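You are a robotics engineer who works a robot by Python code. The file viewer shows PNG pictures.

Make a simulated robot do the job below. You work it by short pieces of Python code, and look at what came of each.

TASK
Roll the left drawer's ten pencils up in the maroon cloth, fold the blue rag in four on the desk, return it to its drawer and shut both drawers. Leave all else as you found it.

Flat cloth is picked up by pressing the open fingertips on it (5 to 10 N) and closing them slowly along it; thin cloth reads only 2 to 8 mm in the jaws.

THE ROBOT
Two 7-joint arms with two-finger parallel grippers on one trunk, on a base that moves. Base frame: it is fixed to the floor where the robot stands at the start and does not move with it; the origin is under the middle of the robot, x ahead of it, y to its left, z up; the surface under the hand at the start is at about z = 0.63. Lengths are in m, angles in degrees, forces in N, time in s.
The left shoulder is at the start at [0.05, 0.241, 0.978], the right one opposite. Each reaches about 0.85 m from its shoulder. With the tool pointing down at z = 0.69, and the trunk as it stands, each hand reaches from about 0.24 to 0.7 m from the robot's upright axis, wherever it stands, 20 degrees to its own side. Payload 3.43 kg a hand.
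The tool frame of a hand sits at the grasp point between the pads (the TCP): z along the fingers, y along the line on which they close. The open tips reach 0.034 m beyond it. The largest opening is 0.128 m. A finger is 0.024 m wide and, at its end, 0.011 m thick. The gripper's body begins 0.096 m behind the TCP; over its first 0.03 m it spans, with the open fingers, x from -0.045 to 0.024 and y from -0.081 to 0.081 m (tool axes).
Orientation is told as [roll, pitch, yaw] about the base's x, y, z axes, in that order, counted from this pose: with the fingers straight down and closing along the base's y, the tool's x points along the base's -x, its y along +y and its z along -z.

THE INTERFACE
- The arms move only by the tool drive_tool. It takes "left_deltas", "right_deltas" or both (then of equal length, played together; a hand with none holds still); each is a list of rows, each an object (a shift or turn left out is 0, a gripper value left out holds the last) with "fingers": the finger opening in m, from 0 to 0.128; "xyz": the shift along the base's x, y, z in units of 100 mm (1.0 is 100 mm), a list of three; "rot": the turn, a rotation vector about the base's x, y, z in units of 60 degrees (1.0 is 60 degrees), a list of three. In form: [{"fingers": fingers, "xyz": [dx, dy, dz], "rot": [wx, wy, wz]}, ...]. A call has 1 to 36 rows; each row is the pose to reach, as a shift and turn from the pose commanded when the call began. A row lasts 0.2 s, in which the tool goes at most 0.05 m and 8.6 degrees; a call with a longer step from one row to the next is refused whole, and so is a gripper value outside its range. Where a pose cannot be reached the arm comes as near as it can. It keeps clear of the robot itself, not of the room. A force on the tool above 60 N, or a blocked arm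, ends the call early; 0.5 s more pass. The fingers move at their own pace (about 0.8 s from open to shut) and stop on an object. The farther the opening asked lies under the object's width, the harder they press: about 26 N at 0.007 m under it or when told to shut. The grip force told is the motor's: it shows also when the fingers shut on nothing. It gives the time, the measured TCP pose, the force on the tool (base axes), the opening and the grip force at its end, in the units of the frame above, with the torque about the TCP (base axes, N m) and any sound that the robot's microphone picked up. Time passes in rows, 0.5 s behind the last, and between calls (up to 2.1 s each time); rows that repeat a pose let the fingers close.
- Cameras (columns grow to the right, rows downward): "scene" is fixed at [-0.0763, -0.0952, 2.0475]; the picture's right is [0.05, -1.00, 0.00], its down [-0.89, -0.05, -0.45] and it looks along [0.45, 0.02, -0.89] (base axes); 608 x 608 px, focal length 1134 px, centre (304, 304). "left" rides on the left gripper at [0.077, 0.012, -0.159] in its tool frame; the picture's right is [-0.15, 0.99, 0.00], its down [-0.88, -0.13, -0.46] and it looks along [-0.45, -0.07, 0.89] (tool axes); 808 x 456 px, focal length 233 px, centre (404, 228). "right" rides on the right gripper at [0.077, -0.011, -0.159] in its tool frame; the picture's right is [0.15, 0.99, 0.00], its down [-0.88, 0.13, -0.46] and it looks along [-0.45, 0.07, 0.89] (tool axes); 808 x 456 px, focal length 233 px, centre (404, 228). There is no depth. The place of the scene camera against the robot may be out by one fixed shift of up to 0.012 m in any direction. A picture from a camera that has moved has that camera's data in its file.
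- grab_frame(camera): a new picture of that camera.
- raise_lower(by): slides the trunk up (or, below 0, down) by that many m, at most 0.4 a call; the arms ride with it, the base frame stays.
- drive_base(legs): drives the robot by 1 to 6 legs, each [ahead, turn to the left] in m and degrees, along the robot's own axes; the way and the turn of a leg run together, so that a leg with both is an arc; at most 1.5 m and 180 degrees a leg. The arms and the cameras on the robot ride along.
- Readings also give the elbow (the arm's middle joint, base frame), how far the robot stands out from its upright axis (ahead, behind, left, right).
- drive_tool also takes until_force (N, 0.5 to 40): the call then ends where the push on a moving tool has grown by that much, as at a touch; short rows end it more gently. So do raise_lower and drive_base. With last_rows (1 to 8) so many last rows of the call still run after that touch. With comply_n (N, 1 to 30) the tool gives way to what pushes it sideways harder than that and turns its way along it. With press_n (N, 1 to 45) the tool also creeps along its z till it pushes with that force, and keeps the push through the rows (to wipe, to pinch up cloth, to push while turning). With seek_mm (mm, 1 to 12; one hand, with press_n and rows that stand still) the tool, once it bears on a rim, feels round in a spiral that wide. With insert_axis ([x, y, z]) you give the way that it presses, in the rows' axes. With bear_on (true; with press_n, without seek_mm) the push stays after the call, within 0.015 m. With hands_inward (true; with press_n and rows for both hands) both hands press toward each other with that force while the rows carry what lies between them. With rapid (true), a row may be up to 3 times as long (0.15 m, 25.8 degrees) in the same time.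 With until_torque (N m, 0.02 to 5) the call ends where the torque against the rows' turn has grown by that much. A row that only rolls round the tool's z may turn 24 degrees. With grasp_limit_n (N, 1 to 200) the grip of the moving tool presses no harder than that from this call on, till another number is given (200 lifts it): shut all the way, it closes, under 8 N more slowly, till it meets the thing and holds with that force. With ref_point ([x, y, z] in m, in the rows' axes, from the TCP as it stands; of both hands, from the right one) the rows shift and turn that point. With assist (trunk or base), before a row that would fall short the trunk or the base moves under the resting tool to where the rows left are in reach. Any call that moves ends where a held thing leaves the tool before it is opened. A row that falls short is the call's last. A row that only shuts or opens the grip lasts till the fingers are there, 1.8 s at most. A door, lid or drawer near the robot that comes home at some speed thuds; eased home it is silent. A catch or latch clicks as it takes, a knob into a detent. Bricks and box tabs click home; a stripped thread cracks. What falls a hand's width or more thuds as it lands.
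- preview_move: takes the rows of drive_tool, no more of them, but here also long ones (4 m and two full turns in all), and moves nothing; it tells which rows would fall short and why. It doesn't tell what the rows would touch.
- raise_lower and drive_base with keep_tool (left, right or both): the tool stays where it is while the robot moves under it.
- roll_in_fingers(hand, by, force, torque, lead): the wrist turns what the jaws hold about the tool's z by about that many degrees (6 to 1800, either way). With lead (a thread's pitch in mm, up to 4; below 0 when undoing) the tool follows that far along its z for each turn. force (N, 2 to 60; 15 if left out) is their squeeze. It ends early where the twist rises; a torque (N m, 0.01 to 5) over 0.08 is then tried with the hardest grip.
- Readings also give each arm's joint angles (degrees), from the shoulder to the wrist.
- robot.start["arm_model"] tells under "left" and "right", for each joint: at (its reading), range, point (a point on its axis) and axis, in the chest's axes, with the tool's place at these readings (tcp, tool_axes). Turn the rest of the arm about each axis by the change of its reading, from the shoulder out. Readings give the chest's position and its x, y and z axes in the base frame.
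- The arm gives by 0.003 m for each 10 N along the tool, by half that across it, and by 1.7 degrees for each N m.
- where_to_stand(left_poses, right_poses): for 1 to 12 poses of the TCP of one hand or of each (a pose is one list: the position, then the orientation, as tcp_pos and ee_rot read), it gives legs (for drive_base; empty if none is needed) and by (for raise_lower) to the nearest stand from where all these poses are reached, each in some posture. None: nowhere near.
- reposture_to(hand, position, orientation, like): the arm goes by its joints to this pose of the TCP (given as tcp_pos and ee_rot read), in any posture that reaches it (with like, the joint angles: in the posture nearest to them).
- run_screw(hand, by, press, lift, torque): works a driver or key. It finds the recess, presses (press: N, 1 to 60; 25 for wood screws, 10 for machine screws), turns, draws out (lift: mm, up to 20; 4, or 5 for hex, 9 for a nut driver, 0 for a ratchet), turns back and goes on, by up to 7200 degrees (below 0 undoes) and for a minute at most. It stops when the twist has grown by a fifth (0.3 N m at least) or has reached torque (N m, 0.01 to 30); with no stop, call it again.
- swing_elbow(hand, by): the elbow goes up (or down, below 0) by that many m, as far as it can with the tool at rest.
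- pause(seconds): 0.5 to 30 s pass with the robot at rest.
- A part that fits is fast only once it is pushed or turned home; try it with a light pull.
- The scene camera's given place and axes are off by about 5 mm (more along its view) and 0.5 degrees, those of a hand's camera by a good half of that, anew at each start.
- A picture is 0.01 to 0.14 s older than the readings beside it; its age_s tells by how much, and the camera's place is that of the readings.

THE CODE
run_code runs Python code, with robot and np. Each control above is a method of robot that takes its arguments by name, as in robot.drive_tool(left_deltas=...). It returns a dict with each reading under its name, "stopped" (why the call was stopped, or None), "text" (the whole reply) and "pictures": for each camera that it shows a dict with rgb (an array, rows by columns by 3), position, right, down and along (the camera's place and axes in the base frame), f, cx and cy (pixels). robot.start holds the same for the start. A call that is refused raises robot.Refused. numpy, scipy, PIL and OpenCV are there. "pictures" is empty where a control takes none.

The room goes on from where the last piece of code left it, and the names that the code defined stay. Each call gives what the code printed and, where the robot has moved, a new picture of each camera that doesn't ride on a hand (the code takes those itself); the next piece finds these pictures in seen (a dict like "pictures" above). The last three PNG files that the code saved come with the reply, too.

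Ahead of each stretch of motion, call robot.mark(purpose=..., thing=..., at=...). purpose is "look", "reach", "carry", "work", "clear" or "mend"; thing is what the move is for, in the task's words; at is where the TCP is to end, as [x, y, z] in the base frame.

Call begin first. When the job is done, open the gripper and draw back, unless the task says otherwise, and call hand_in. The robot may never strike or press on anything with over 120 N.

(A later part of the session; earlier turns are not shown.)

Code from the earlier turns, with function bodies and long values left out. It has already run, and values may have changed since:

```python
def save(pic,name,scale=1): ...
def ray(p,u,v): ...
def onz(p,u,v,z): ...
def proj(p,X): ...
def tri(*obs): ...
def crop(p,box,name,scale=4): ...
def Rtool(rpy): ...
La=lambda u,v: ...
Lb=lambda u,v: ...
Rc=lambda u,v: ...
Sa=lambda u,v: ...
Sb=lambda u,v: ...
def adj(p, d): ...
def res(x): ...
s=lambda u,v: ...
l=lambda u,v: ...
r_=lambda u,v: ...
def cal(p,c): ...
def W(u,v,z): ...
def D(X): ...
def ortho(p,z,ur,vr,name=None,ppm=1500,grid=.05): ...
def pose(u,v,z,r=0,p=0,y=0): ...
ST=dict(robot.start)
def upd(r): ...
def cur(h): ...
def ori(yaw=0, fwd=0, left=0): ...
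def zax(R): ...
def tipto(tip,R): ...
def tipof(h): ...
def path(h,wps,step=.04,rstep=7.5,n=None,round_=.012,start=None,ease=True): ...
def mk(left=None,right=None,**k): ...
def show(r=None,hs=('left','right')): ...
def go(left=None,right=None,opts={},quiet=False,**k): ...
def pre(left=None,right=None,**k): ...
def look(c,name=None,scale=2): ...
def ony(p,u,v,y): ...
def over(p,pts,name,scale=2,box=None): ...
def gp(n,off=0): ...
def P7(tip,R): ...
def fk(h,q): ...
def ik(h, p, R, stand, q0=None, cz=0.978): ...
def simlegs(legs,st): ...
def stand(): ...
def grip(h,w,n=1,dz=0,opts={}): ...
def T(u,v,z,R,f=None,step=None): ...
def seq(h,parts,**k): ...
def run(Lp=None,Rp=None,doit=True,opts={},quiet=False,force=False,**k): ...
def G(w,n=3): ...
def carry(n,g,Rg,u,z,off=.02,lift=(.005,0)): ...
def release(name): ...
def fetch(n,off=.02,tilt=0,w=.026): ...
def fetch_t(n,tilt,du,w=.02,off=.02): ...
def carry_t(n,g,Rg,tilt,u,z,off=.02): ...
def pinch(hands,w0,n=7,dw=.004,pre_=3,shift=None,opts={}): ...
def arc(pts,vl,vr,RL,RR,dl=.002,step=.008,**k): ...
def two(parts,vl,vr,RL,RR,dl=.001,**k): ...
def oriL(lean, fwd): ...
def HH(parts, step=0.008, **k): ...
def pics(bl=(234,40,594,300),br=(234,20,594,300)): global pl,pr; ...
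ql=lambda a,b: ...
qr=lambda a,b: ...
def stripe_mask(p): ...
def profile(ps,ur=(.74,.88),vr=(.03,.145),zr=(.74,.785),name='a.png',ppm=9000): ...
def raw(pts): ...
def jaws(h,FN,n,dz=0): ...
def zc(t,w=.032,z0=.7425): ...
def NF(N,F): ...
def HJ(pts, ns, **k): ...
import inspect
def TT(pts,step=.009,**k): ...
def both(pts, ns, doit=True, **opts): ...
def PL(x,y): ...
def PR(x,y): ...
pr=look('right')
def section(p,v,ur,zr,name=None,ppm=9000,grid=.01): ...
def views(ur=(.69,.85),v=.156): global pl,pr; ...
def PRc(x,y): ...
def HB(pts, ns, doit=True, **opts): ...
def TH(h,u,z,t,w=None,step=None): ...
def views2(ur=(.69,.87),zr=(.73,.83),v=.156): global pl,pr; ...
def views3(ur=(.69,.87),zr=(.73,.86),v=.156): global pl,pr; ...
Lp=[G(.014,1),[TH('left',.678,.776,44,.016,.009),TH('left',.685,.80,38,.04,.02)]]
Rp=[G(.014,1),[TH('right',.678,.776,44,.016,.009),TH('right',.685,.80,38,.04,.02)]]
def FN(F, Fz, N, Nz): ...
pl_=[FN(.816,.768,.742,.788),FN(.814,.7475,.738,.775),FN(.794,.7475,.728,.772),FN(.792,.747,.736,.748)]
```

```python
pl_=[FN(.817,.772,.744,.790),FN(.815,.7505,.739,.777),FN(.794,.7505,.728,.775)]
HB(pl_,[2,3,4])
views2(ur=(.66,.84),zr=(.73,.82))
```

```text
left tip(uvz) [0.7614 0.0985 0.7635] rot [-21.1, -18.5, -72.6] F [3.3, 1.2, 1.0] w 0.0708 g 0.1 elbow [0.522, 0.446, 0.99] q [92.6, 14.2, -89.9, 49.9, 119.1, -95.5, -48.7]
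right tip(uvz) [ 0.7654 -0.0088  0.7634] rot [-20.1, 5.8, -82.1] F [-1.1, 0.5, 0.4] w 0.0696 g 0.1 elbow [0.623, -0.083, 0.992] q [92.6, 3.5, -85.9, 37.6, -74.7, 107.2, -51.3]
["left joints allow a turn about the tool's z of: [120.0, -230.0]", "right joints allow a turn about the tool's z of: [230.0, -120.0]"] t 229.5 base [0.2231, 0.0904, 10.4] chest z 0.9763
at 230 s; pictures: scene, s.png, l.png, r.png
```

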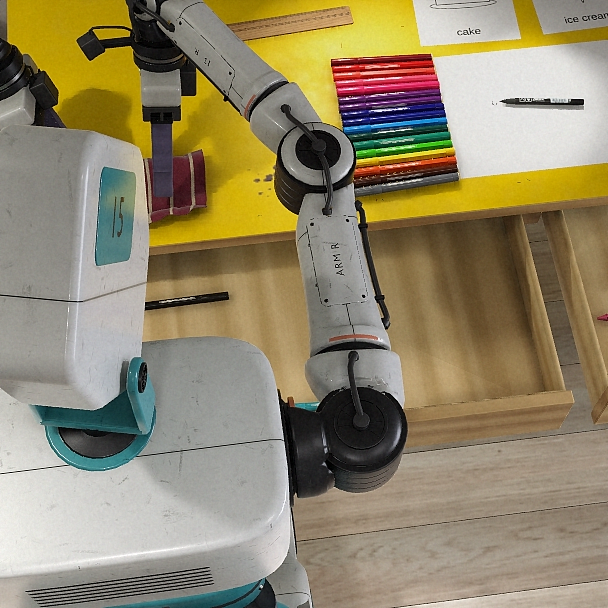

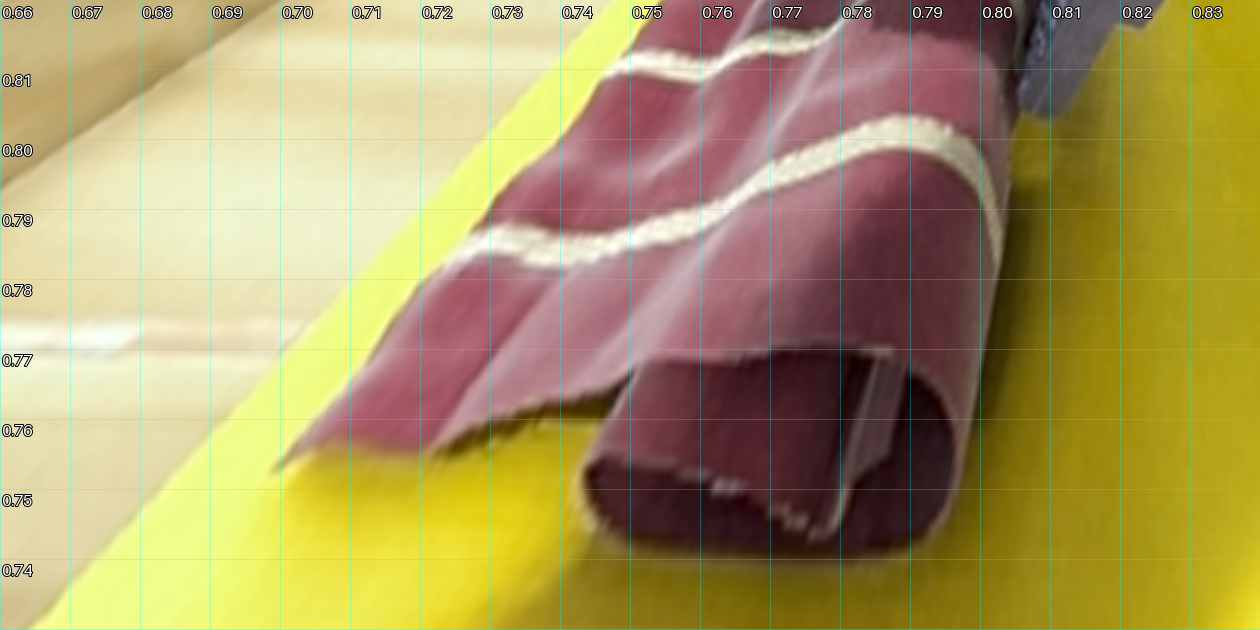

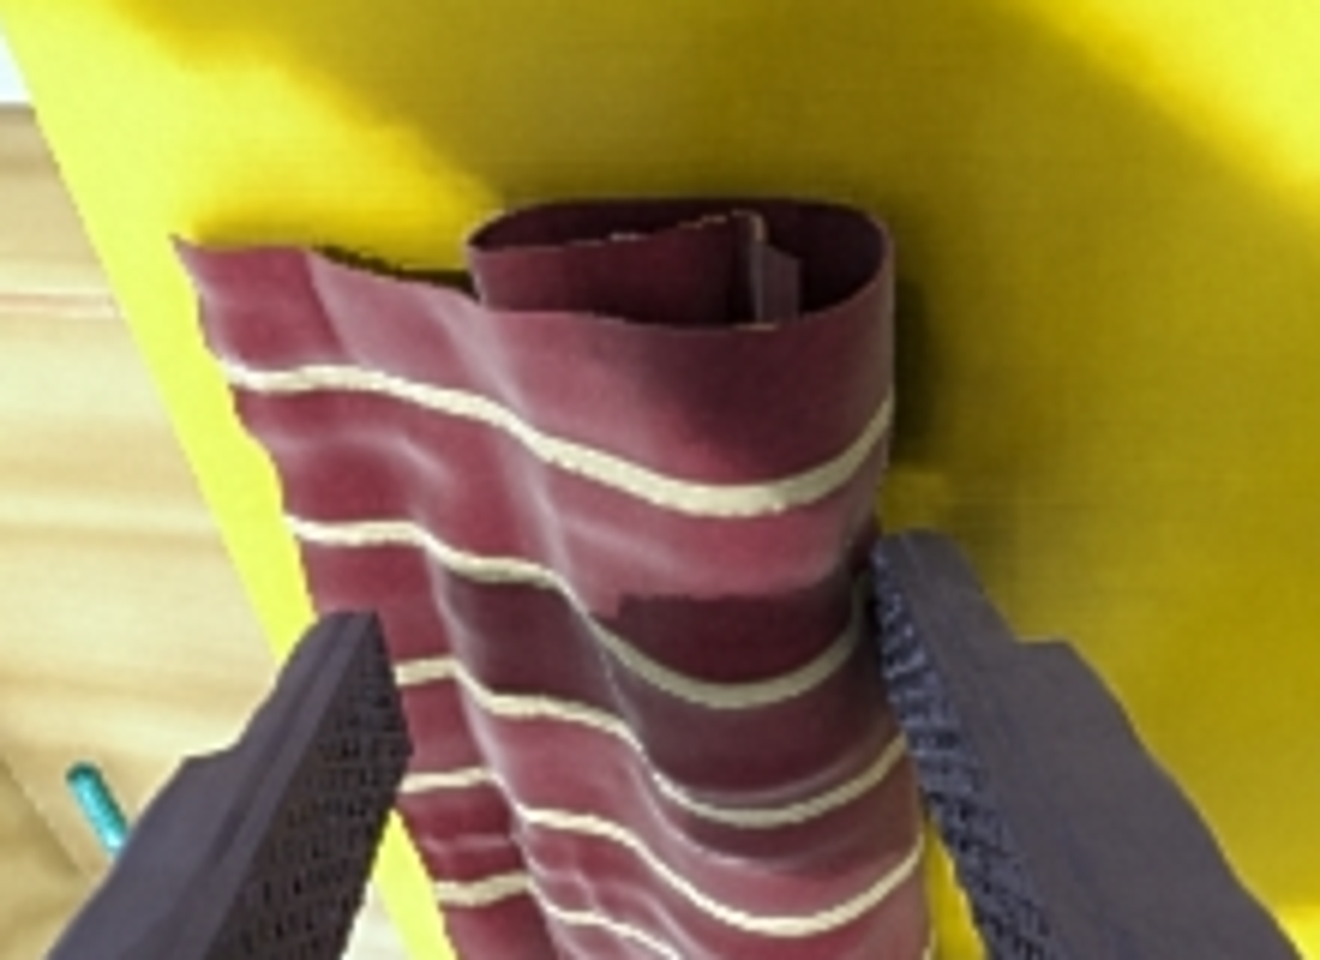

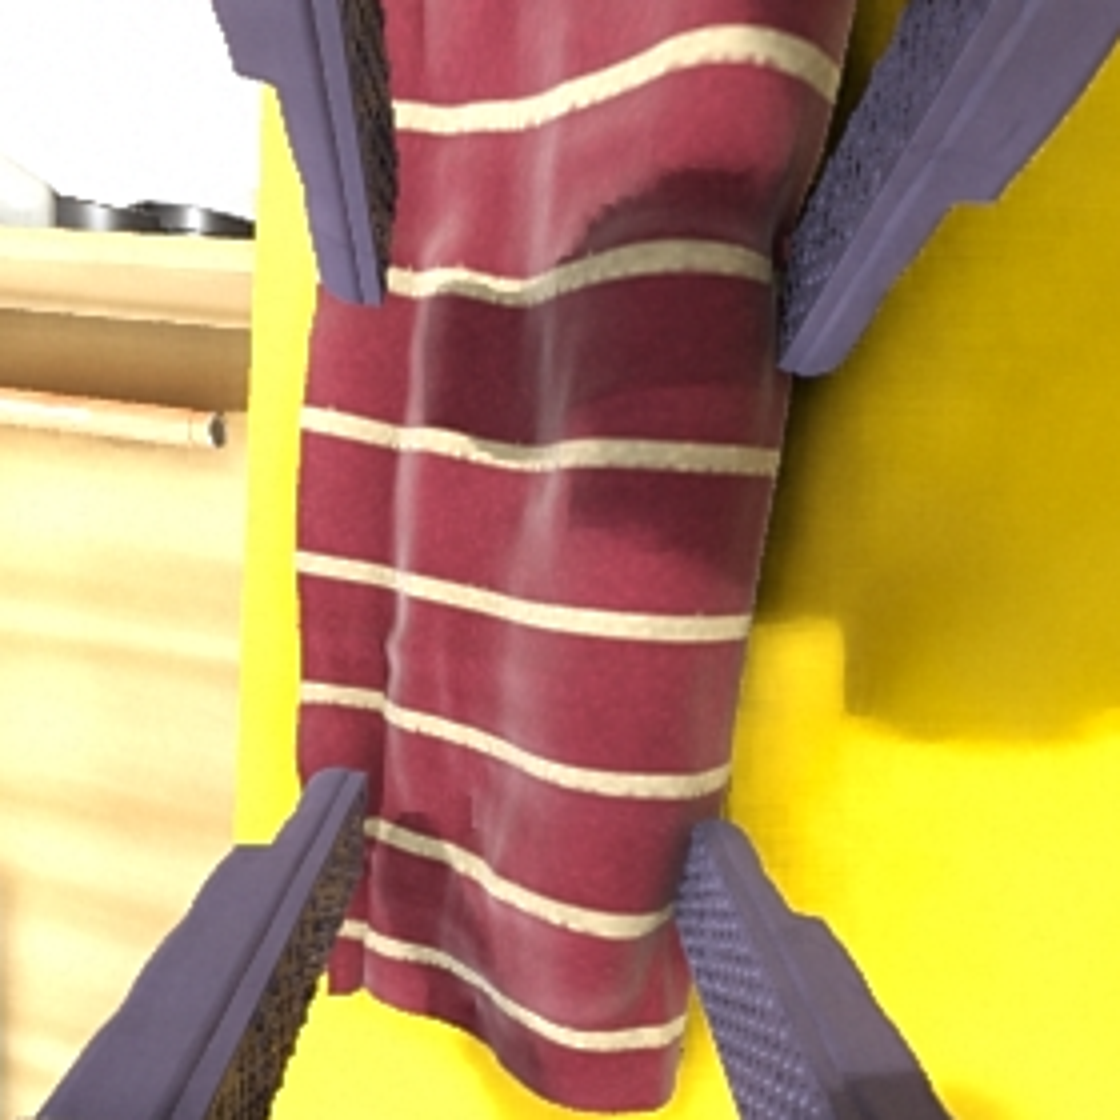

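```python
pl_=[FN(.792,.7500,.747,.768),FN(.790,.7485,.743,.757),FN(.789,.7475,.740,.7475)]
print(np.round(pl_,4))
HB(pl_,[3,2,2])
views2(ur=(.66,.84),zr=(.73,.82))
```

```text
[[  0.7695   0.759  -21.8014   0.0485]
 [  0.7665   0.7528 -10.2512   0.0478]
 [  0.7645   0.7475   0.       0.049 ]]
left tip(uvz) [0.7648 0.0979 0.7473] rot [-0.3, -20.2, -80.1] F [0.0, 0.4, 1.5] w 0.0488 g 0.4 elbow [0.488, 0.51, 1.001] q [95.1, 27.7, -93.5, 80.9, 107.4, -73.9, -39.2]
right tip(uvz) [ 0.7692 -0.0074  0.7482] rot [0.1, 5.7, -80.0] F [-1.8, -1.1, 3.4] w 0.0484 g 0.3 elbow [0.626, -0.167, 0.998] q [94.0, 19.2, -88.8, 75.5, -83.9, 88.5, -33.2]
["left joints allow a turn about the tool's z of: [130.0, -240.0]", "right joints allow a turn about the tool's z of: [210.0, -130.0]"] t 231.5 base [0.2231, 0.0904, 10.4] chest z 0.9767
at 232 s; pictures: scene, s.png, l.png, r.png
```

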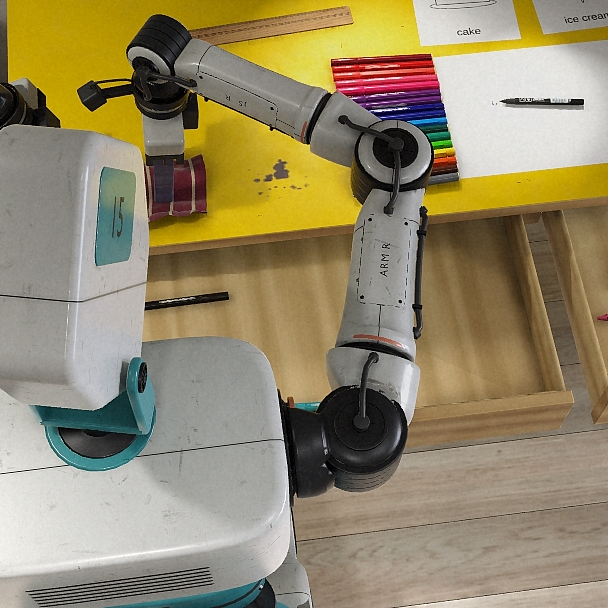

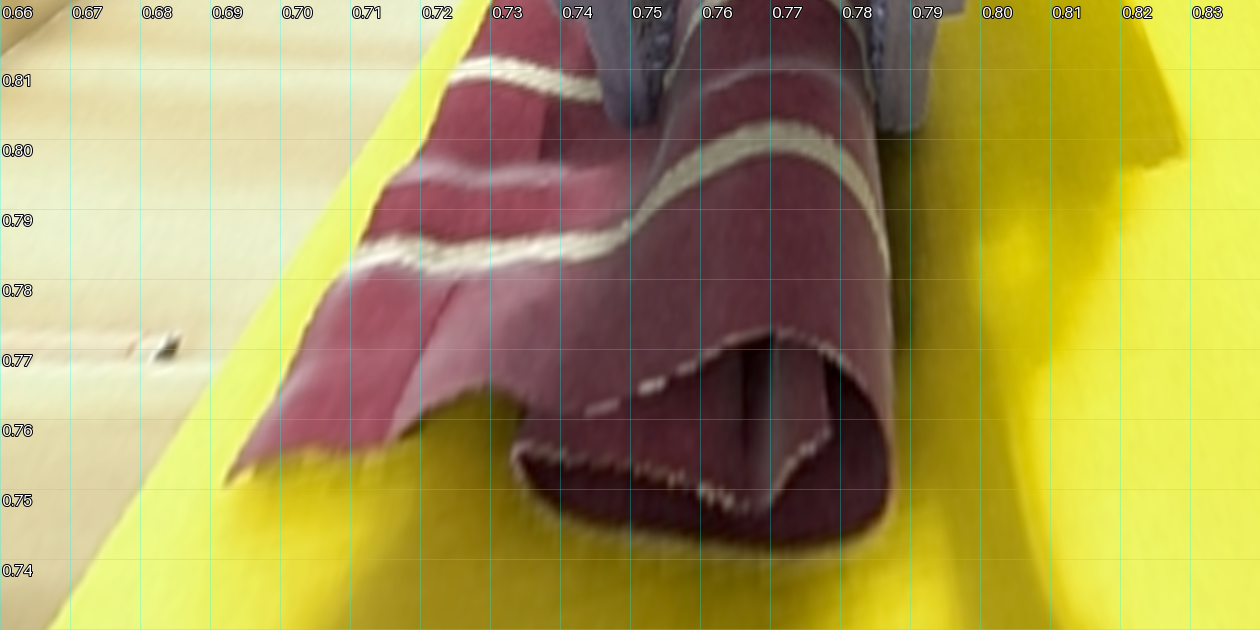

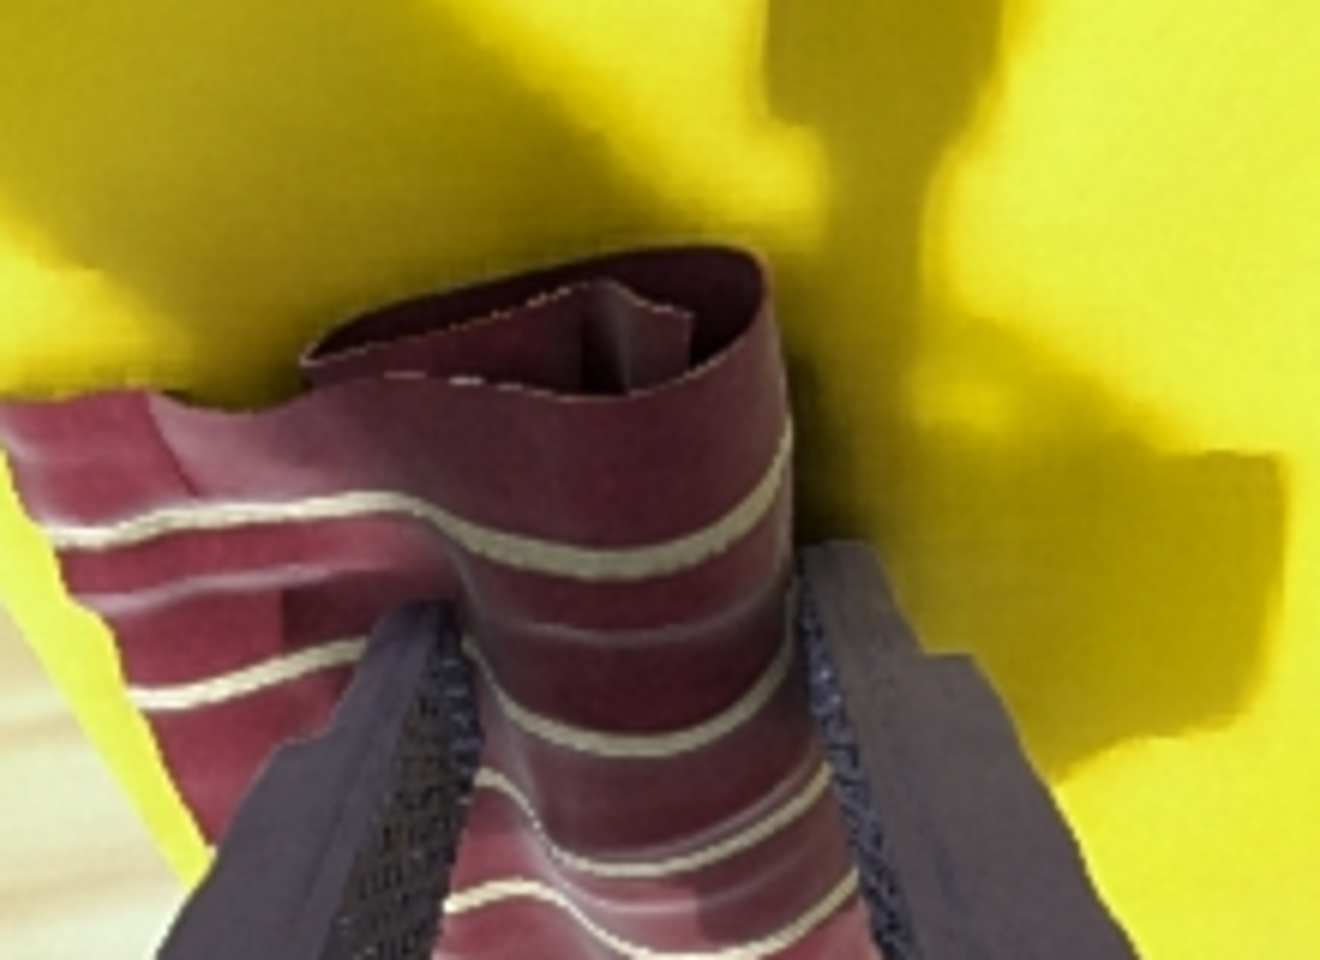

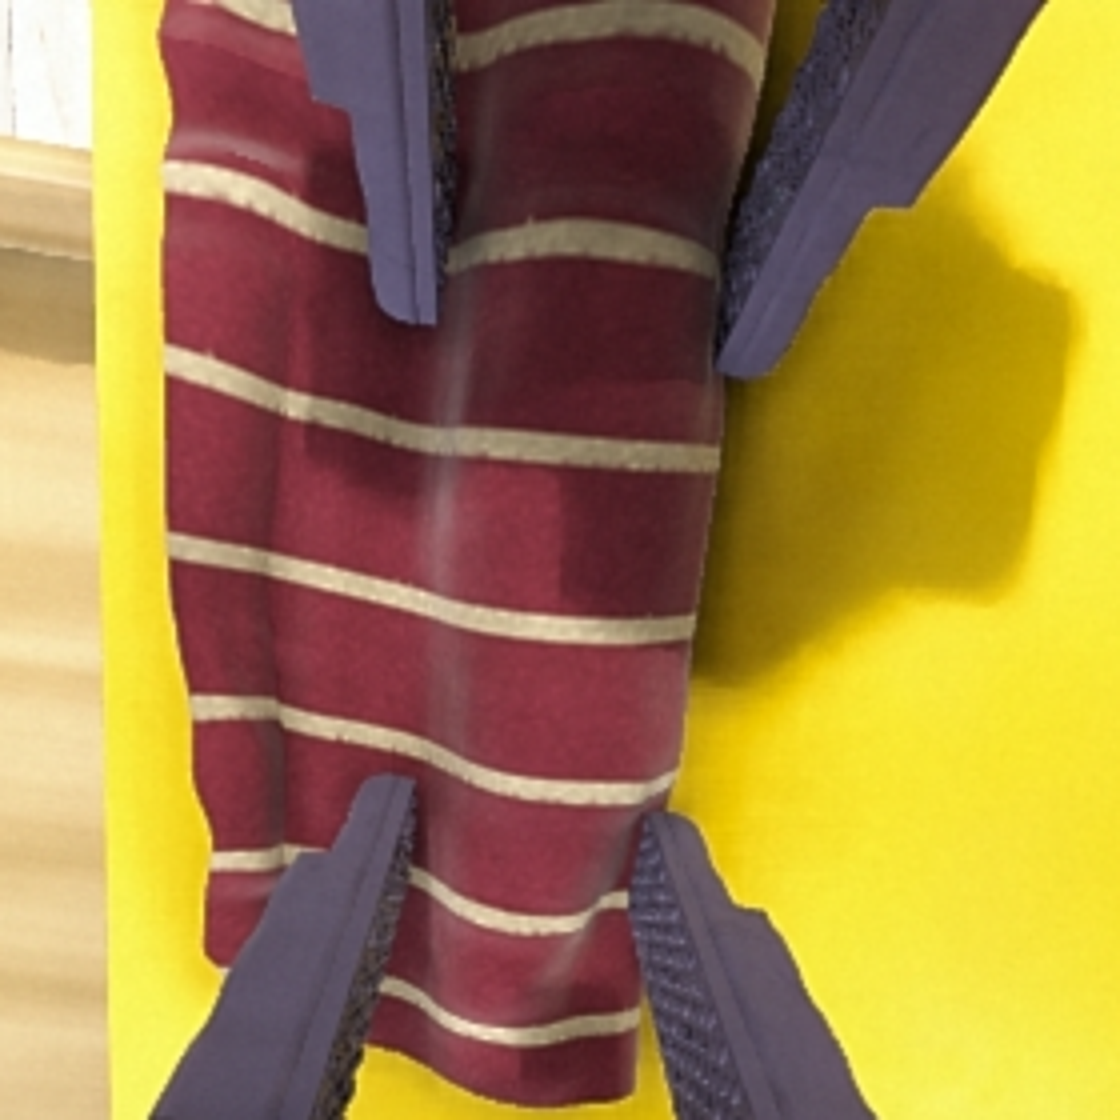

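```python
src=inspect.getsource(HB).replace("v,le,du=CF[h]","v,le,du=CF[h];dz=DZ[h]").replace("W(p[0]+du,v,p[1])","W(p[0]+du,v,p[1]+dz)")
exec(src); DZ={'left':0.,'right':-.0015}
pl_=[FN(.789,.749,.738,.757),FN(.789,.748,.727,.755),FN(.789,.7468,.726,.7468)]
HB(pl_,[1,2,2])
views2(ur=(.66,.84),zr=(.73,.82))
```

```text
Traceback (most recent call last):
  File "code85", line 4, in <module>
    HB(pl_,[1,2,2])
    ~~^^^^^^^^^^^^^
Refused: row 1 steps farther than a row can; nothing moved
at 232 s; pictures: scene
```

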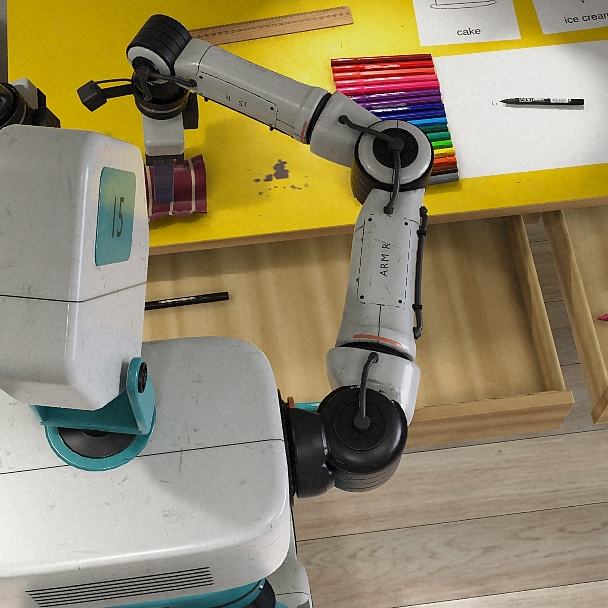

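```python
HB(pl_,[2,2,2])
views2(ur=(.66,.84),zr=(.73,.82))
```

```text
left tip(uvz) [0.7575 0.0982 0.7465] rot [0.1, -20.1, -80.1] F [1.2, 0.2, 2.0] w 0.062 g 0.0 elbow [0.484, 0.515, 0.999] q [94.7, 28.9, -92.8, 83.6, 106.2, -73.6, -37.4]
right tip(uvz) [ 0.7619 -0.0075  0.7479] rot [0.0, 6.4, -80.2] F [-0.6, -0.9, 7.5] w 0.0626 g 0.3 elbow [0.626, -0.174, 0.997] q [93.7, 20.4, -88.5, 77.9, -83.7, 88.1, -31.9]
["left joints allow a turn about the tool's z of: [130.0, -230.0]", "right joints allow a turn about the tool's z of: [200.0, -140.0]"] t 233.4 base [0.2232, 0.0904, 10.4] chest z 0.9767
at 234 s; pictures: scene, s.png, l.png, r.png
```

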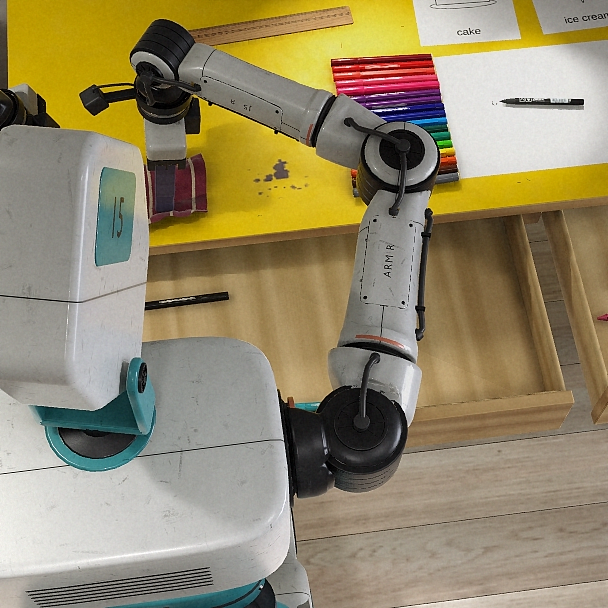

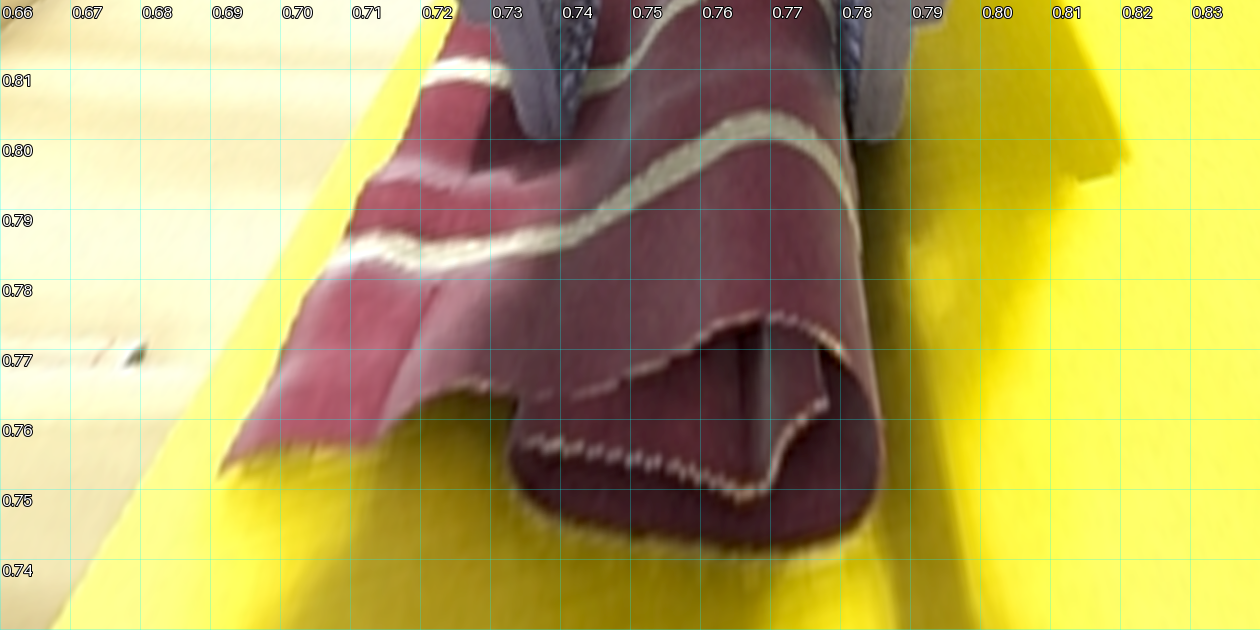

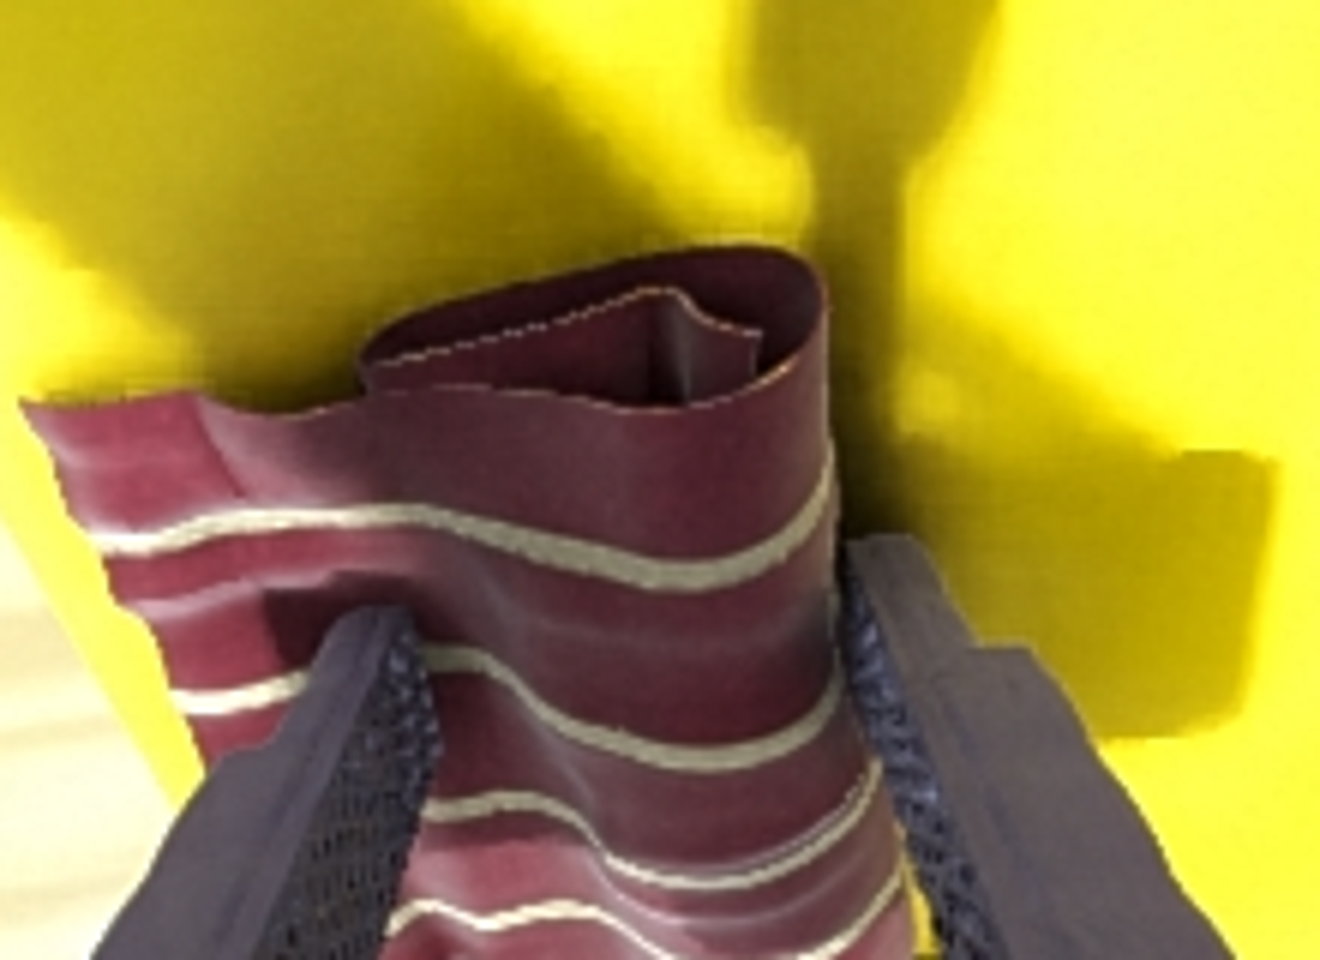

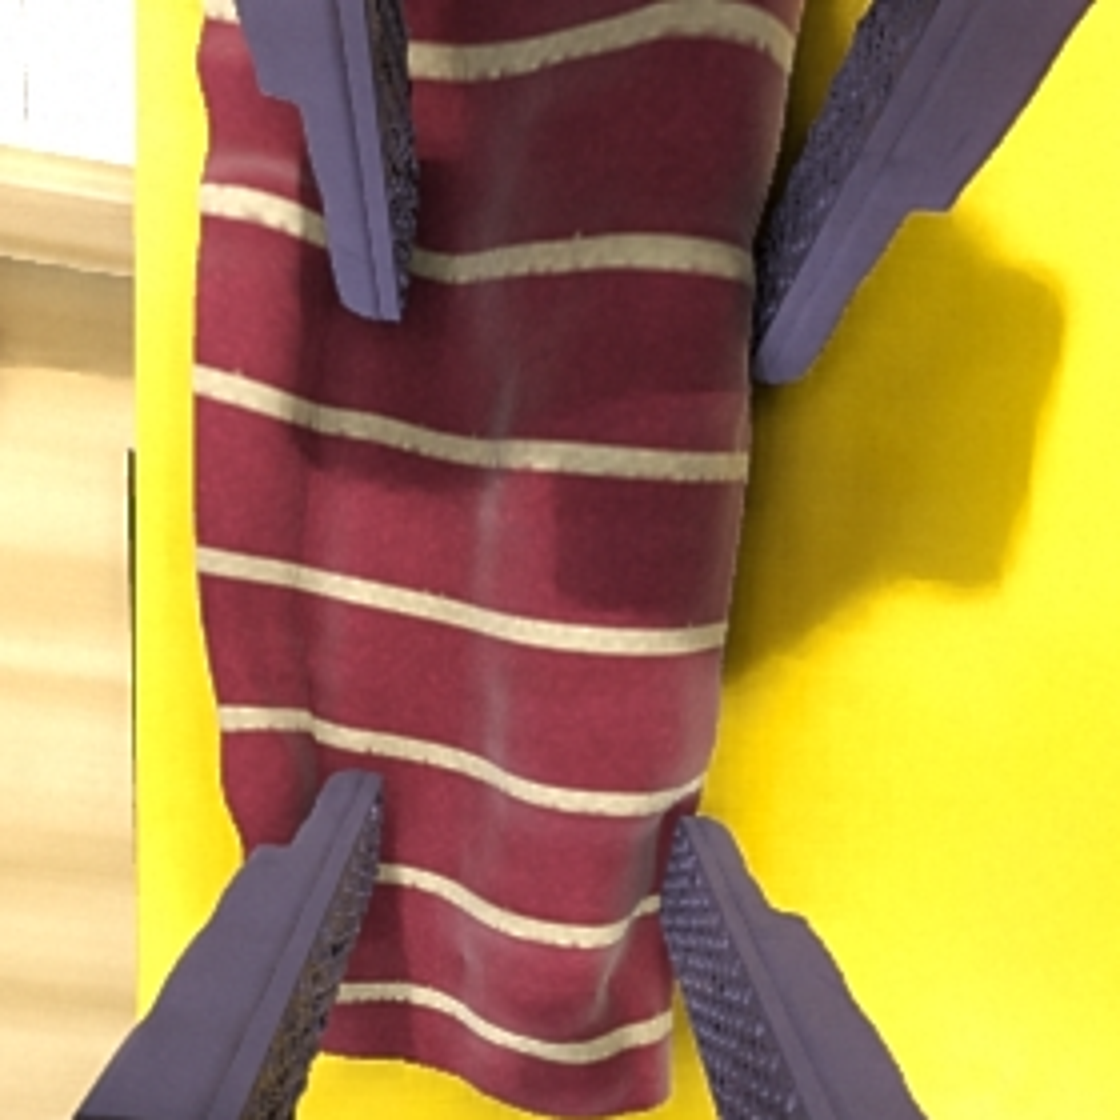

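```python
for h in ('left','right'):
    print(h,D(np.array(ST[h+'_wrist_force'])).round(2),D(np.array(ST[h+'_ft_torque'])).round(3))
ortho(pr,0.750,(0.68,0.82),(-0.10,0.14),'o.png',ppm=5000,grid=0.02)
ps=seen['scene'];crop(ps,(135,135,225,235),'sc.png',10)
crop(pr,(340,170,480,300),'r2.png',9)
```

```text
left [ 1.22 -0.01  2.  ] [ 0.115  0.193 -0.1  ]
right [-0.75 -0.78  7.5 ] [-0.007 -0.445  0.09 ]
at 234 s; pictures: o.png, sc.png, r2.png
```

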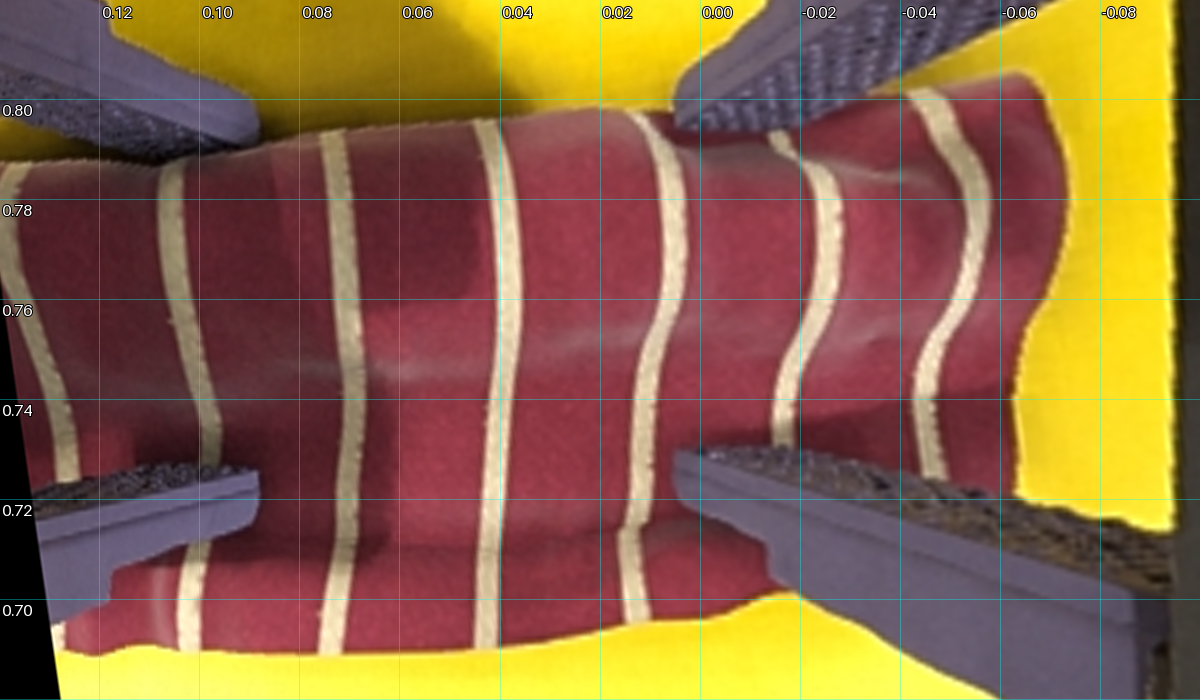

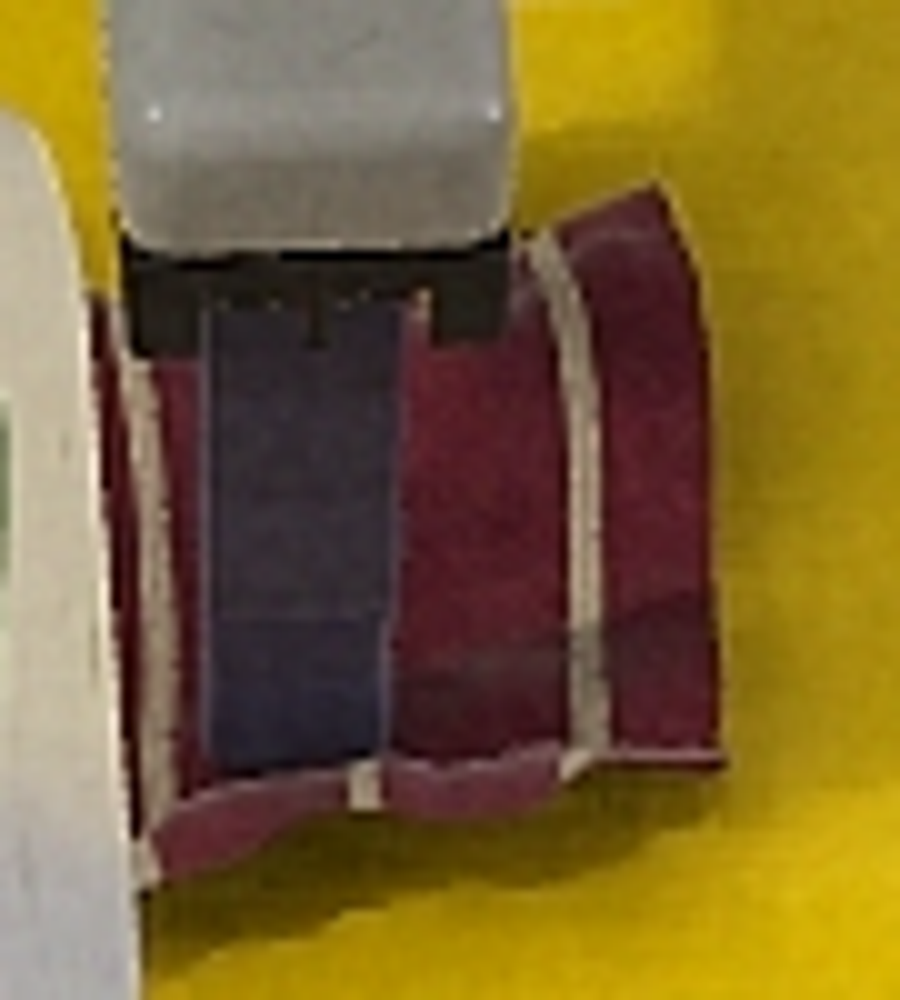

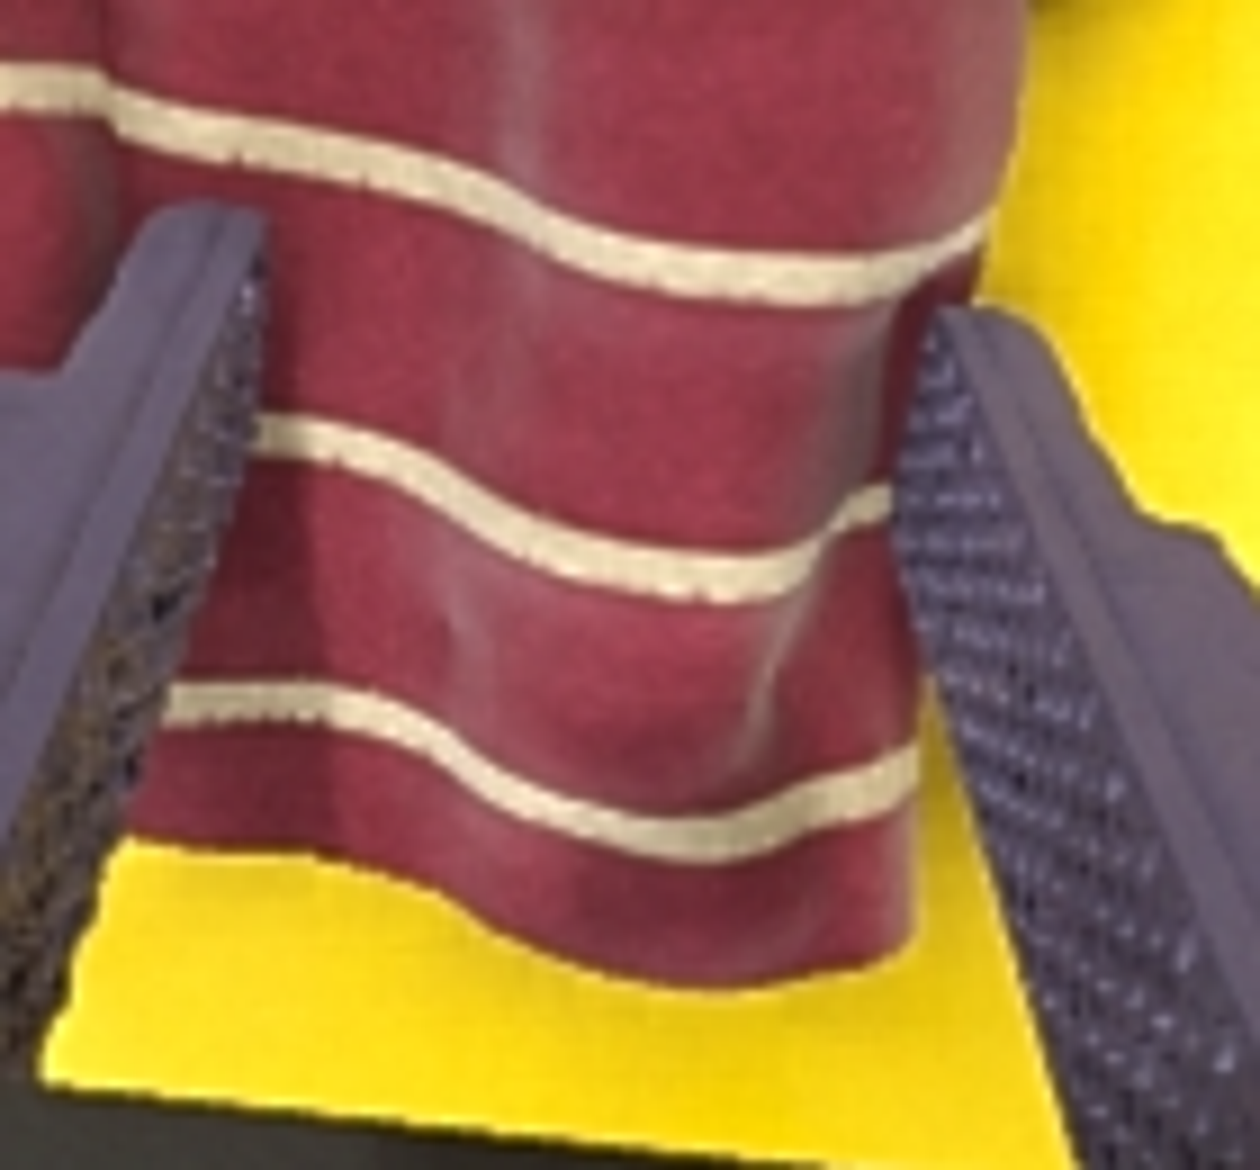

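```python
r=upd(robot.drive_tool(right_deltas=raw([(0,.0055),(.004,.0065,.070),(.008,.0065,.078),(.008,.004,.078),(.008,.001,.078)])));show(r,['right'])
if ST['right_wrist_force'][2]<3.5:
    L=jaws('left',[(.7885,.7275),(.780,.738),(.774,.746)],[2,4,2]);R=jaws('right',[(.797,.7315),(.782,.740),(.775,.747)],[2,4,2])
    r=upd(robot.drive_tool(left_deltas=L+[L[-1]],right_deltas=R+[R[-1]],grasp_limit_n=8));show(r)
views2(ur=(.66,.84),zr=(.73,.82))
```

```text
right tip(uvz) [ 0.7689 -0.0083  0.7449] rot [-0.2, 6.1, -80.2] F [-0.9, -1.4, 0.0] w 0.0776 g 0.0 elbow [0.626, -0.169, 0.995] q [93.5, 19.5, -88.6, 75.5, -83.9, 88.3, -33.4]
["right joints allow a turn about the tool's z of: [210.0, -130.0]"] t 235.1 base [0.2231, 0.0904, 10.4] chest z 0.9767
STOPPED: stopped in row 7 (left hand): the held thing left the tool; the commanded pose is now the measured one
left tip(uvz) [0.759  0.0978 0.7466] rot [0.0, -20.1, -80.0] F [0.2, -1.0, 2.0] w 0.0348 g 0.2 elbow [0.4849, 0.514, 0.999] q [94.6, 28.6, -92.7, 83.1, 106.2, -73.8, -37.6]
right tip(uvz) [ 0.7607 -0.0078  0.7455] rot [-0.1, 6.1, -79.7] F [-1.2, -0.7, 0.7] w 0.0346 g 0.1 elbow [0.626, -0.174, 0.996] q [93.5, 20.4, -88.5, 78.2, -84.0, 88.2, -32.1]
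["left joints allow a turn about the tool's z of: [130.0, -240.0]", "right joints allow a turn about the tool's z of: [200.0, -140.0]", 'stopped in row 7 (left hand): the held thing left the tool; the commanded pose is now the measured one'] t 243.8 base [0.2231, 0.0904, 10.4] chest z 0.9767
at 244 s; pictures: scene, s.png, l.png, r.png
```

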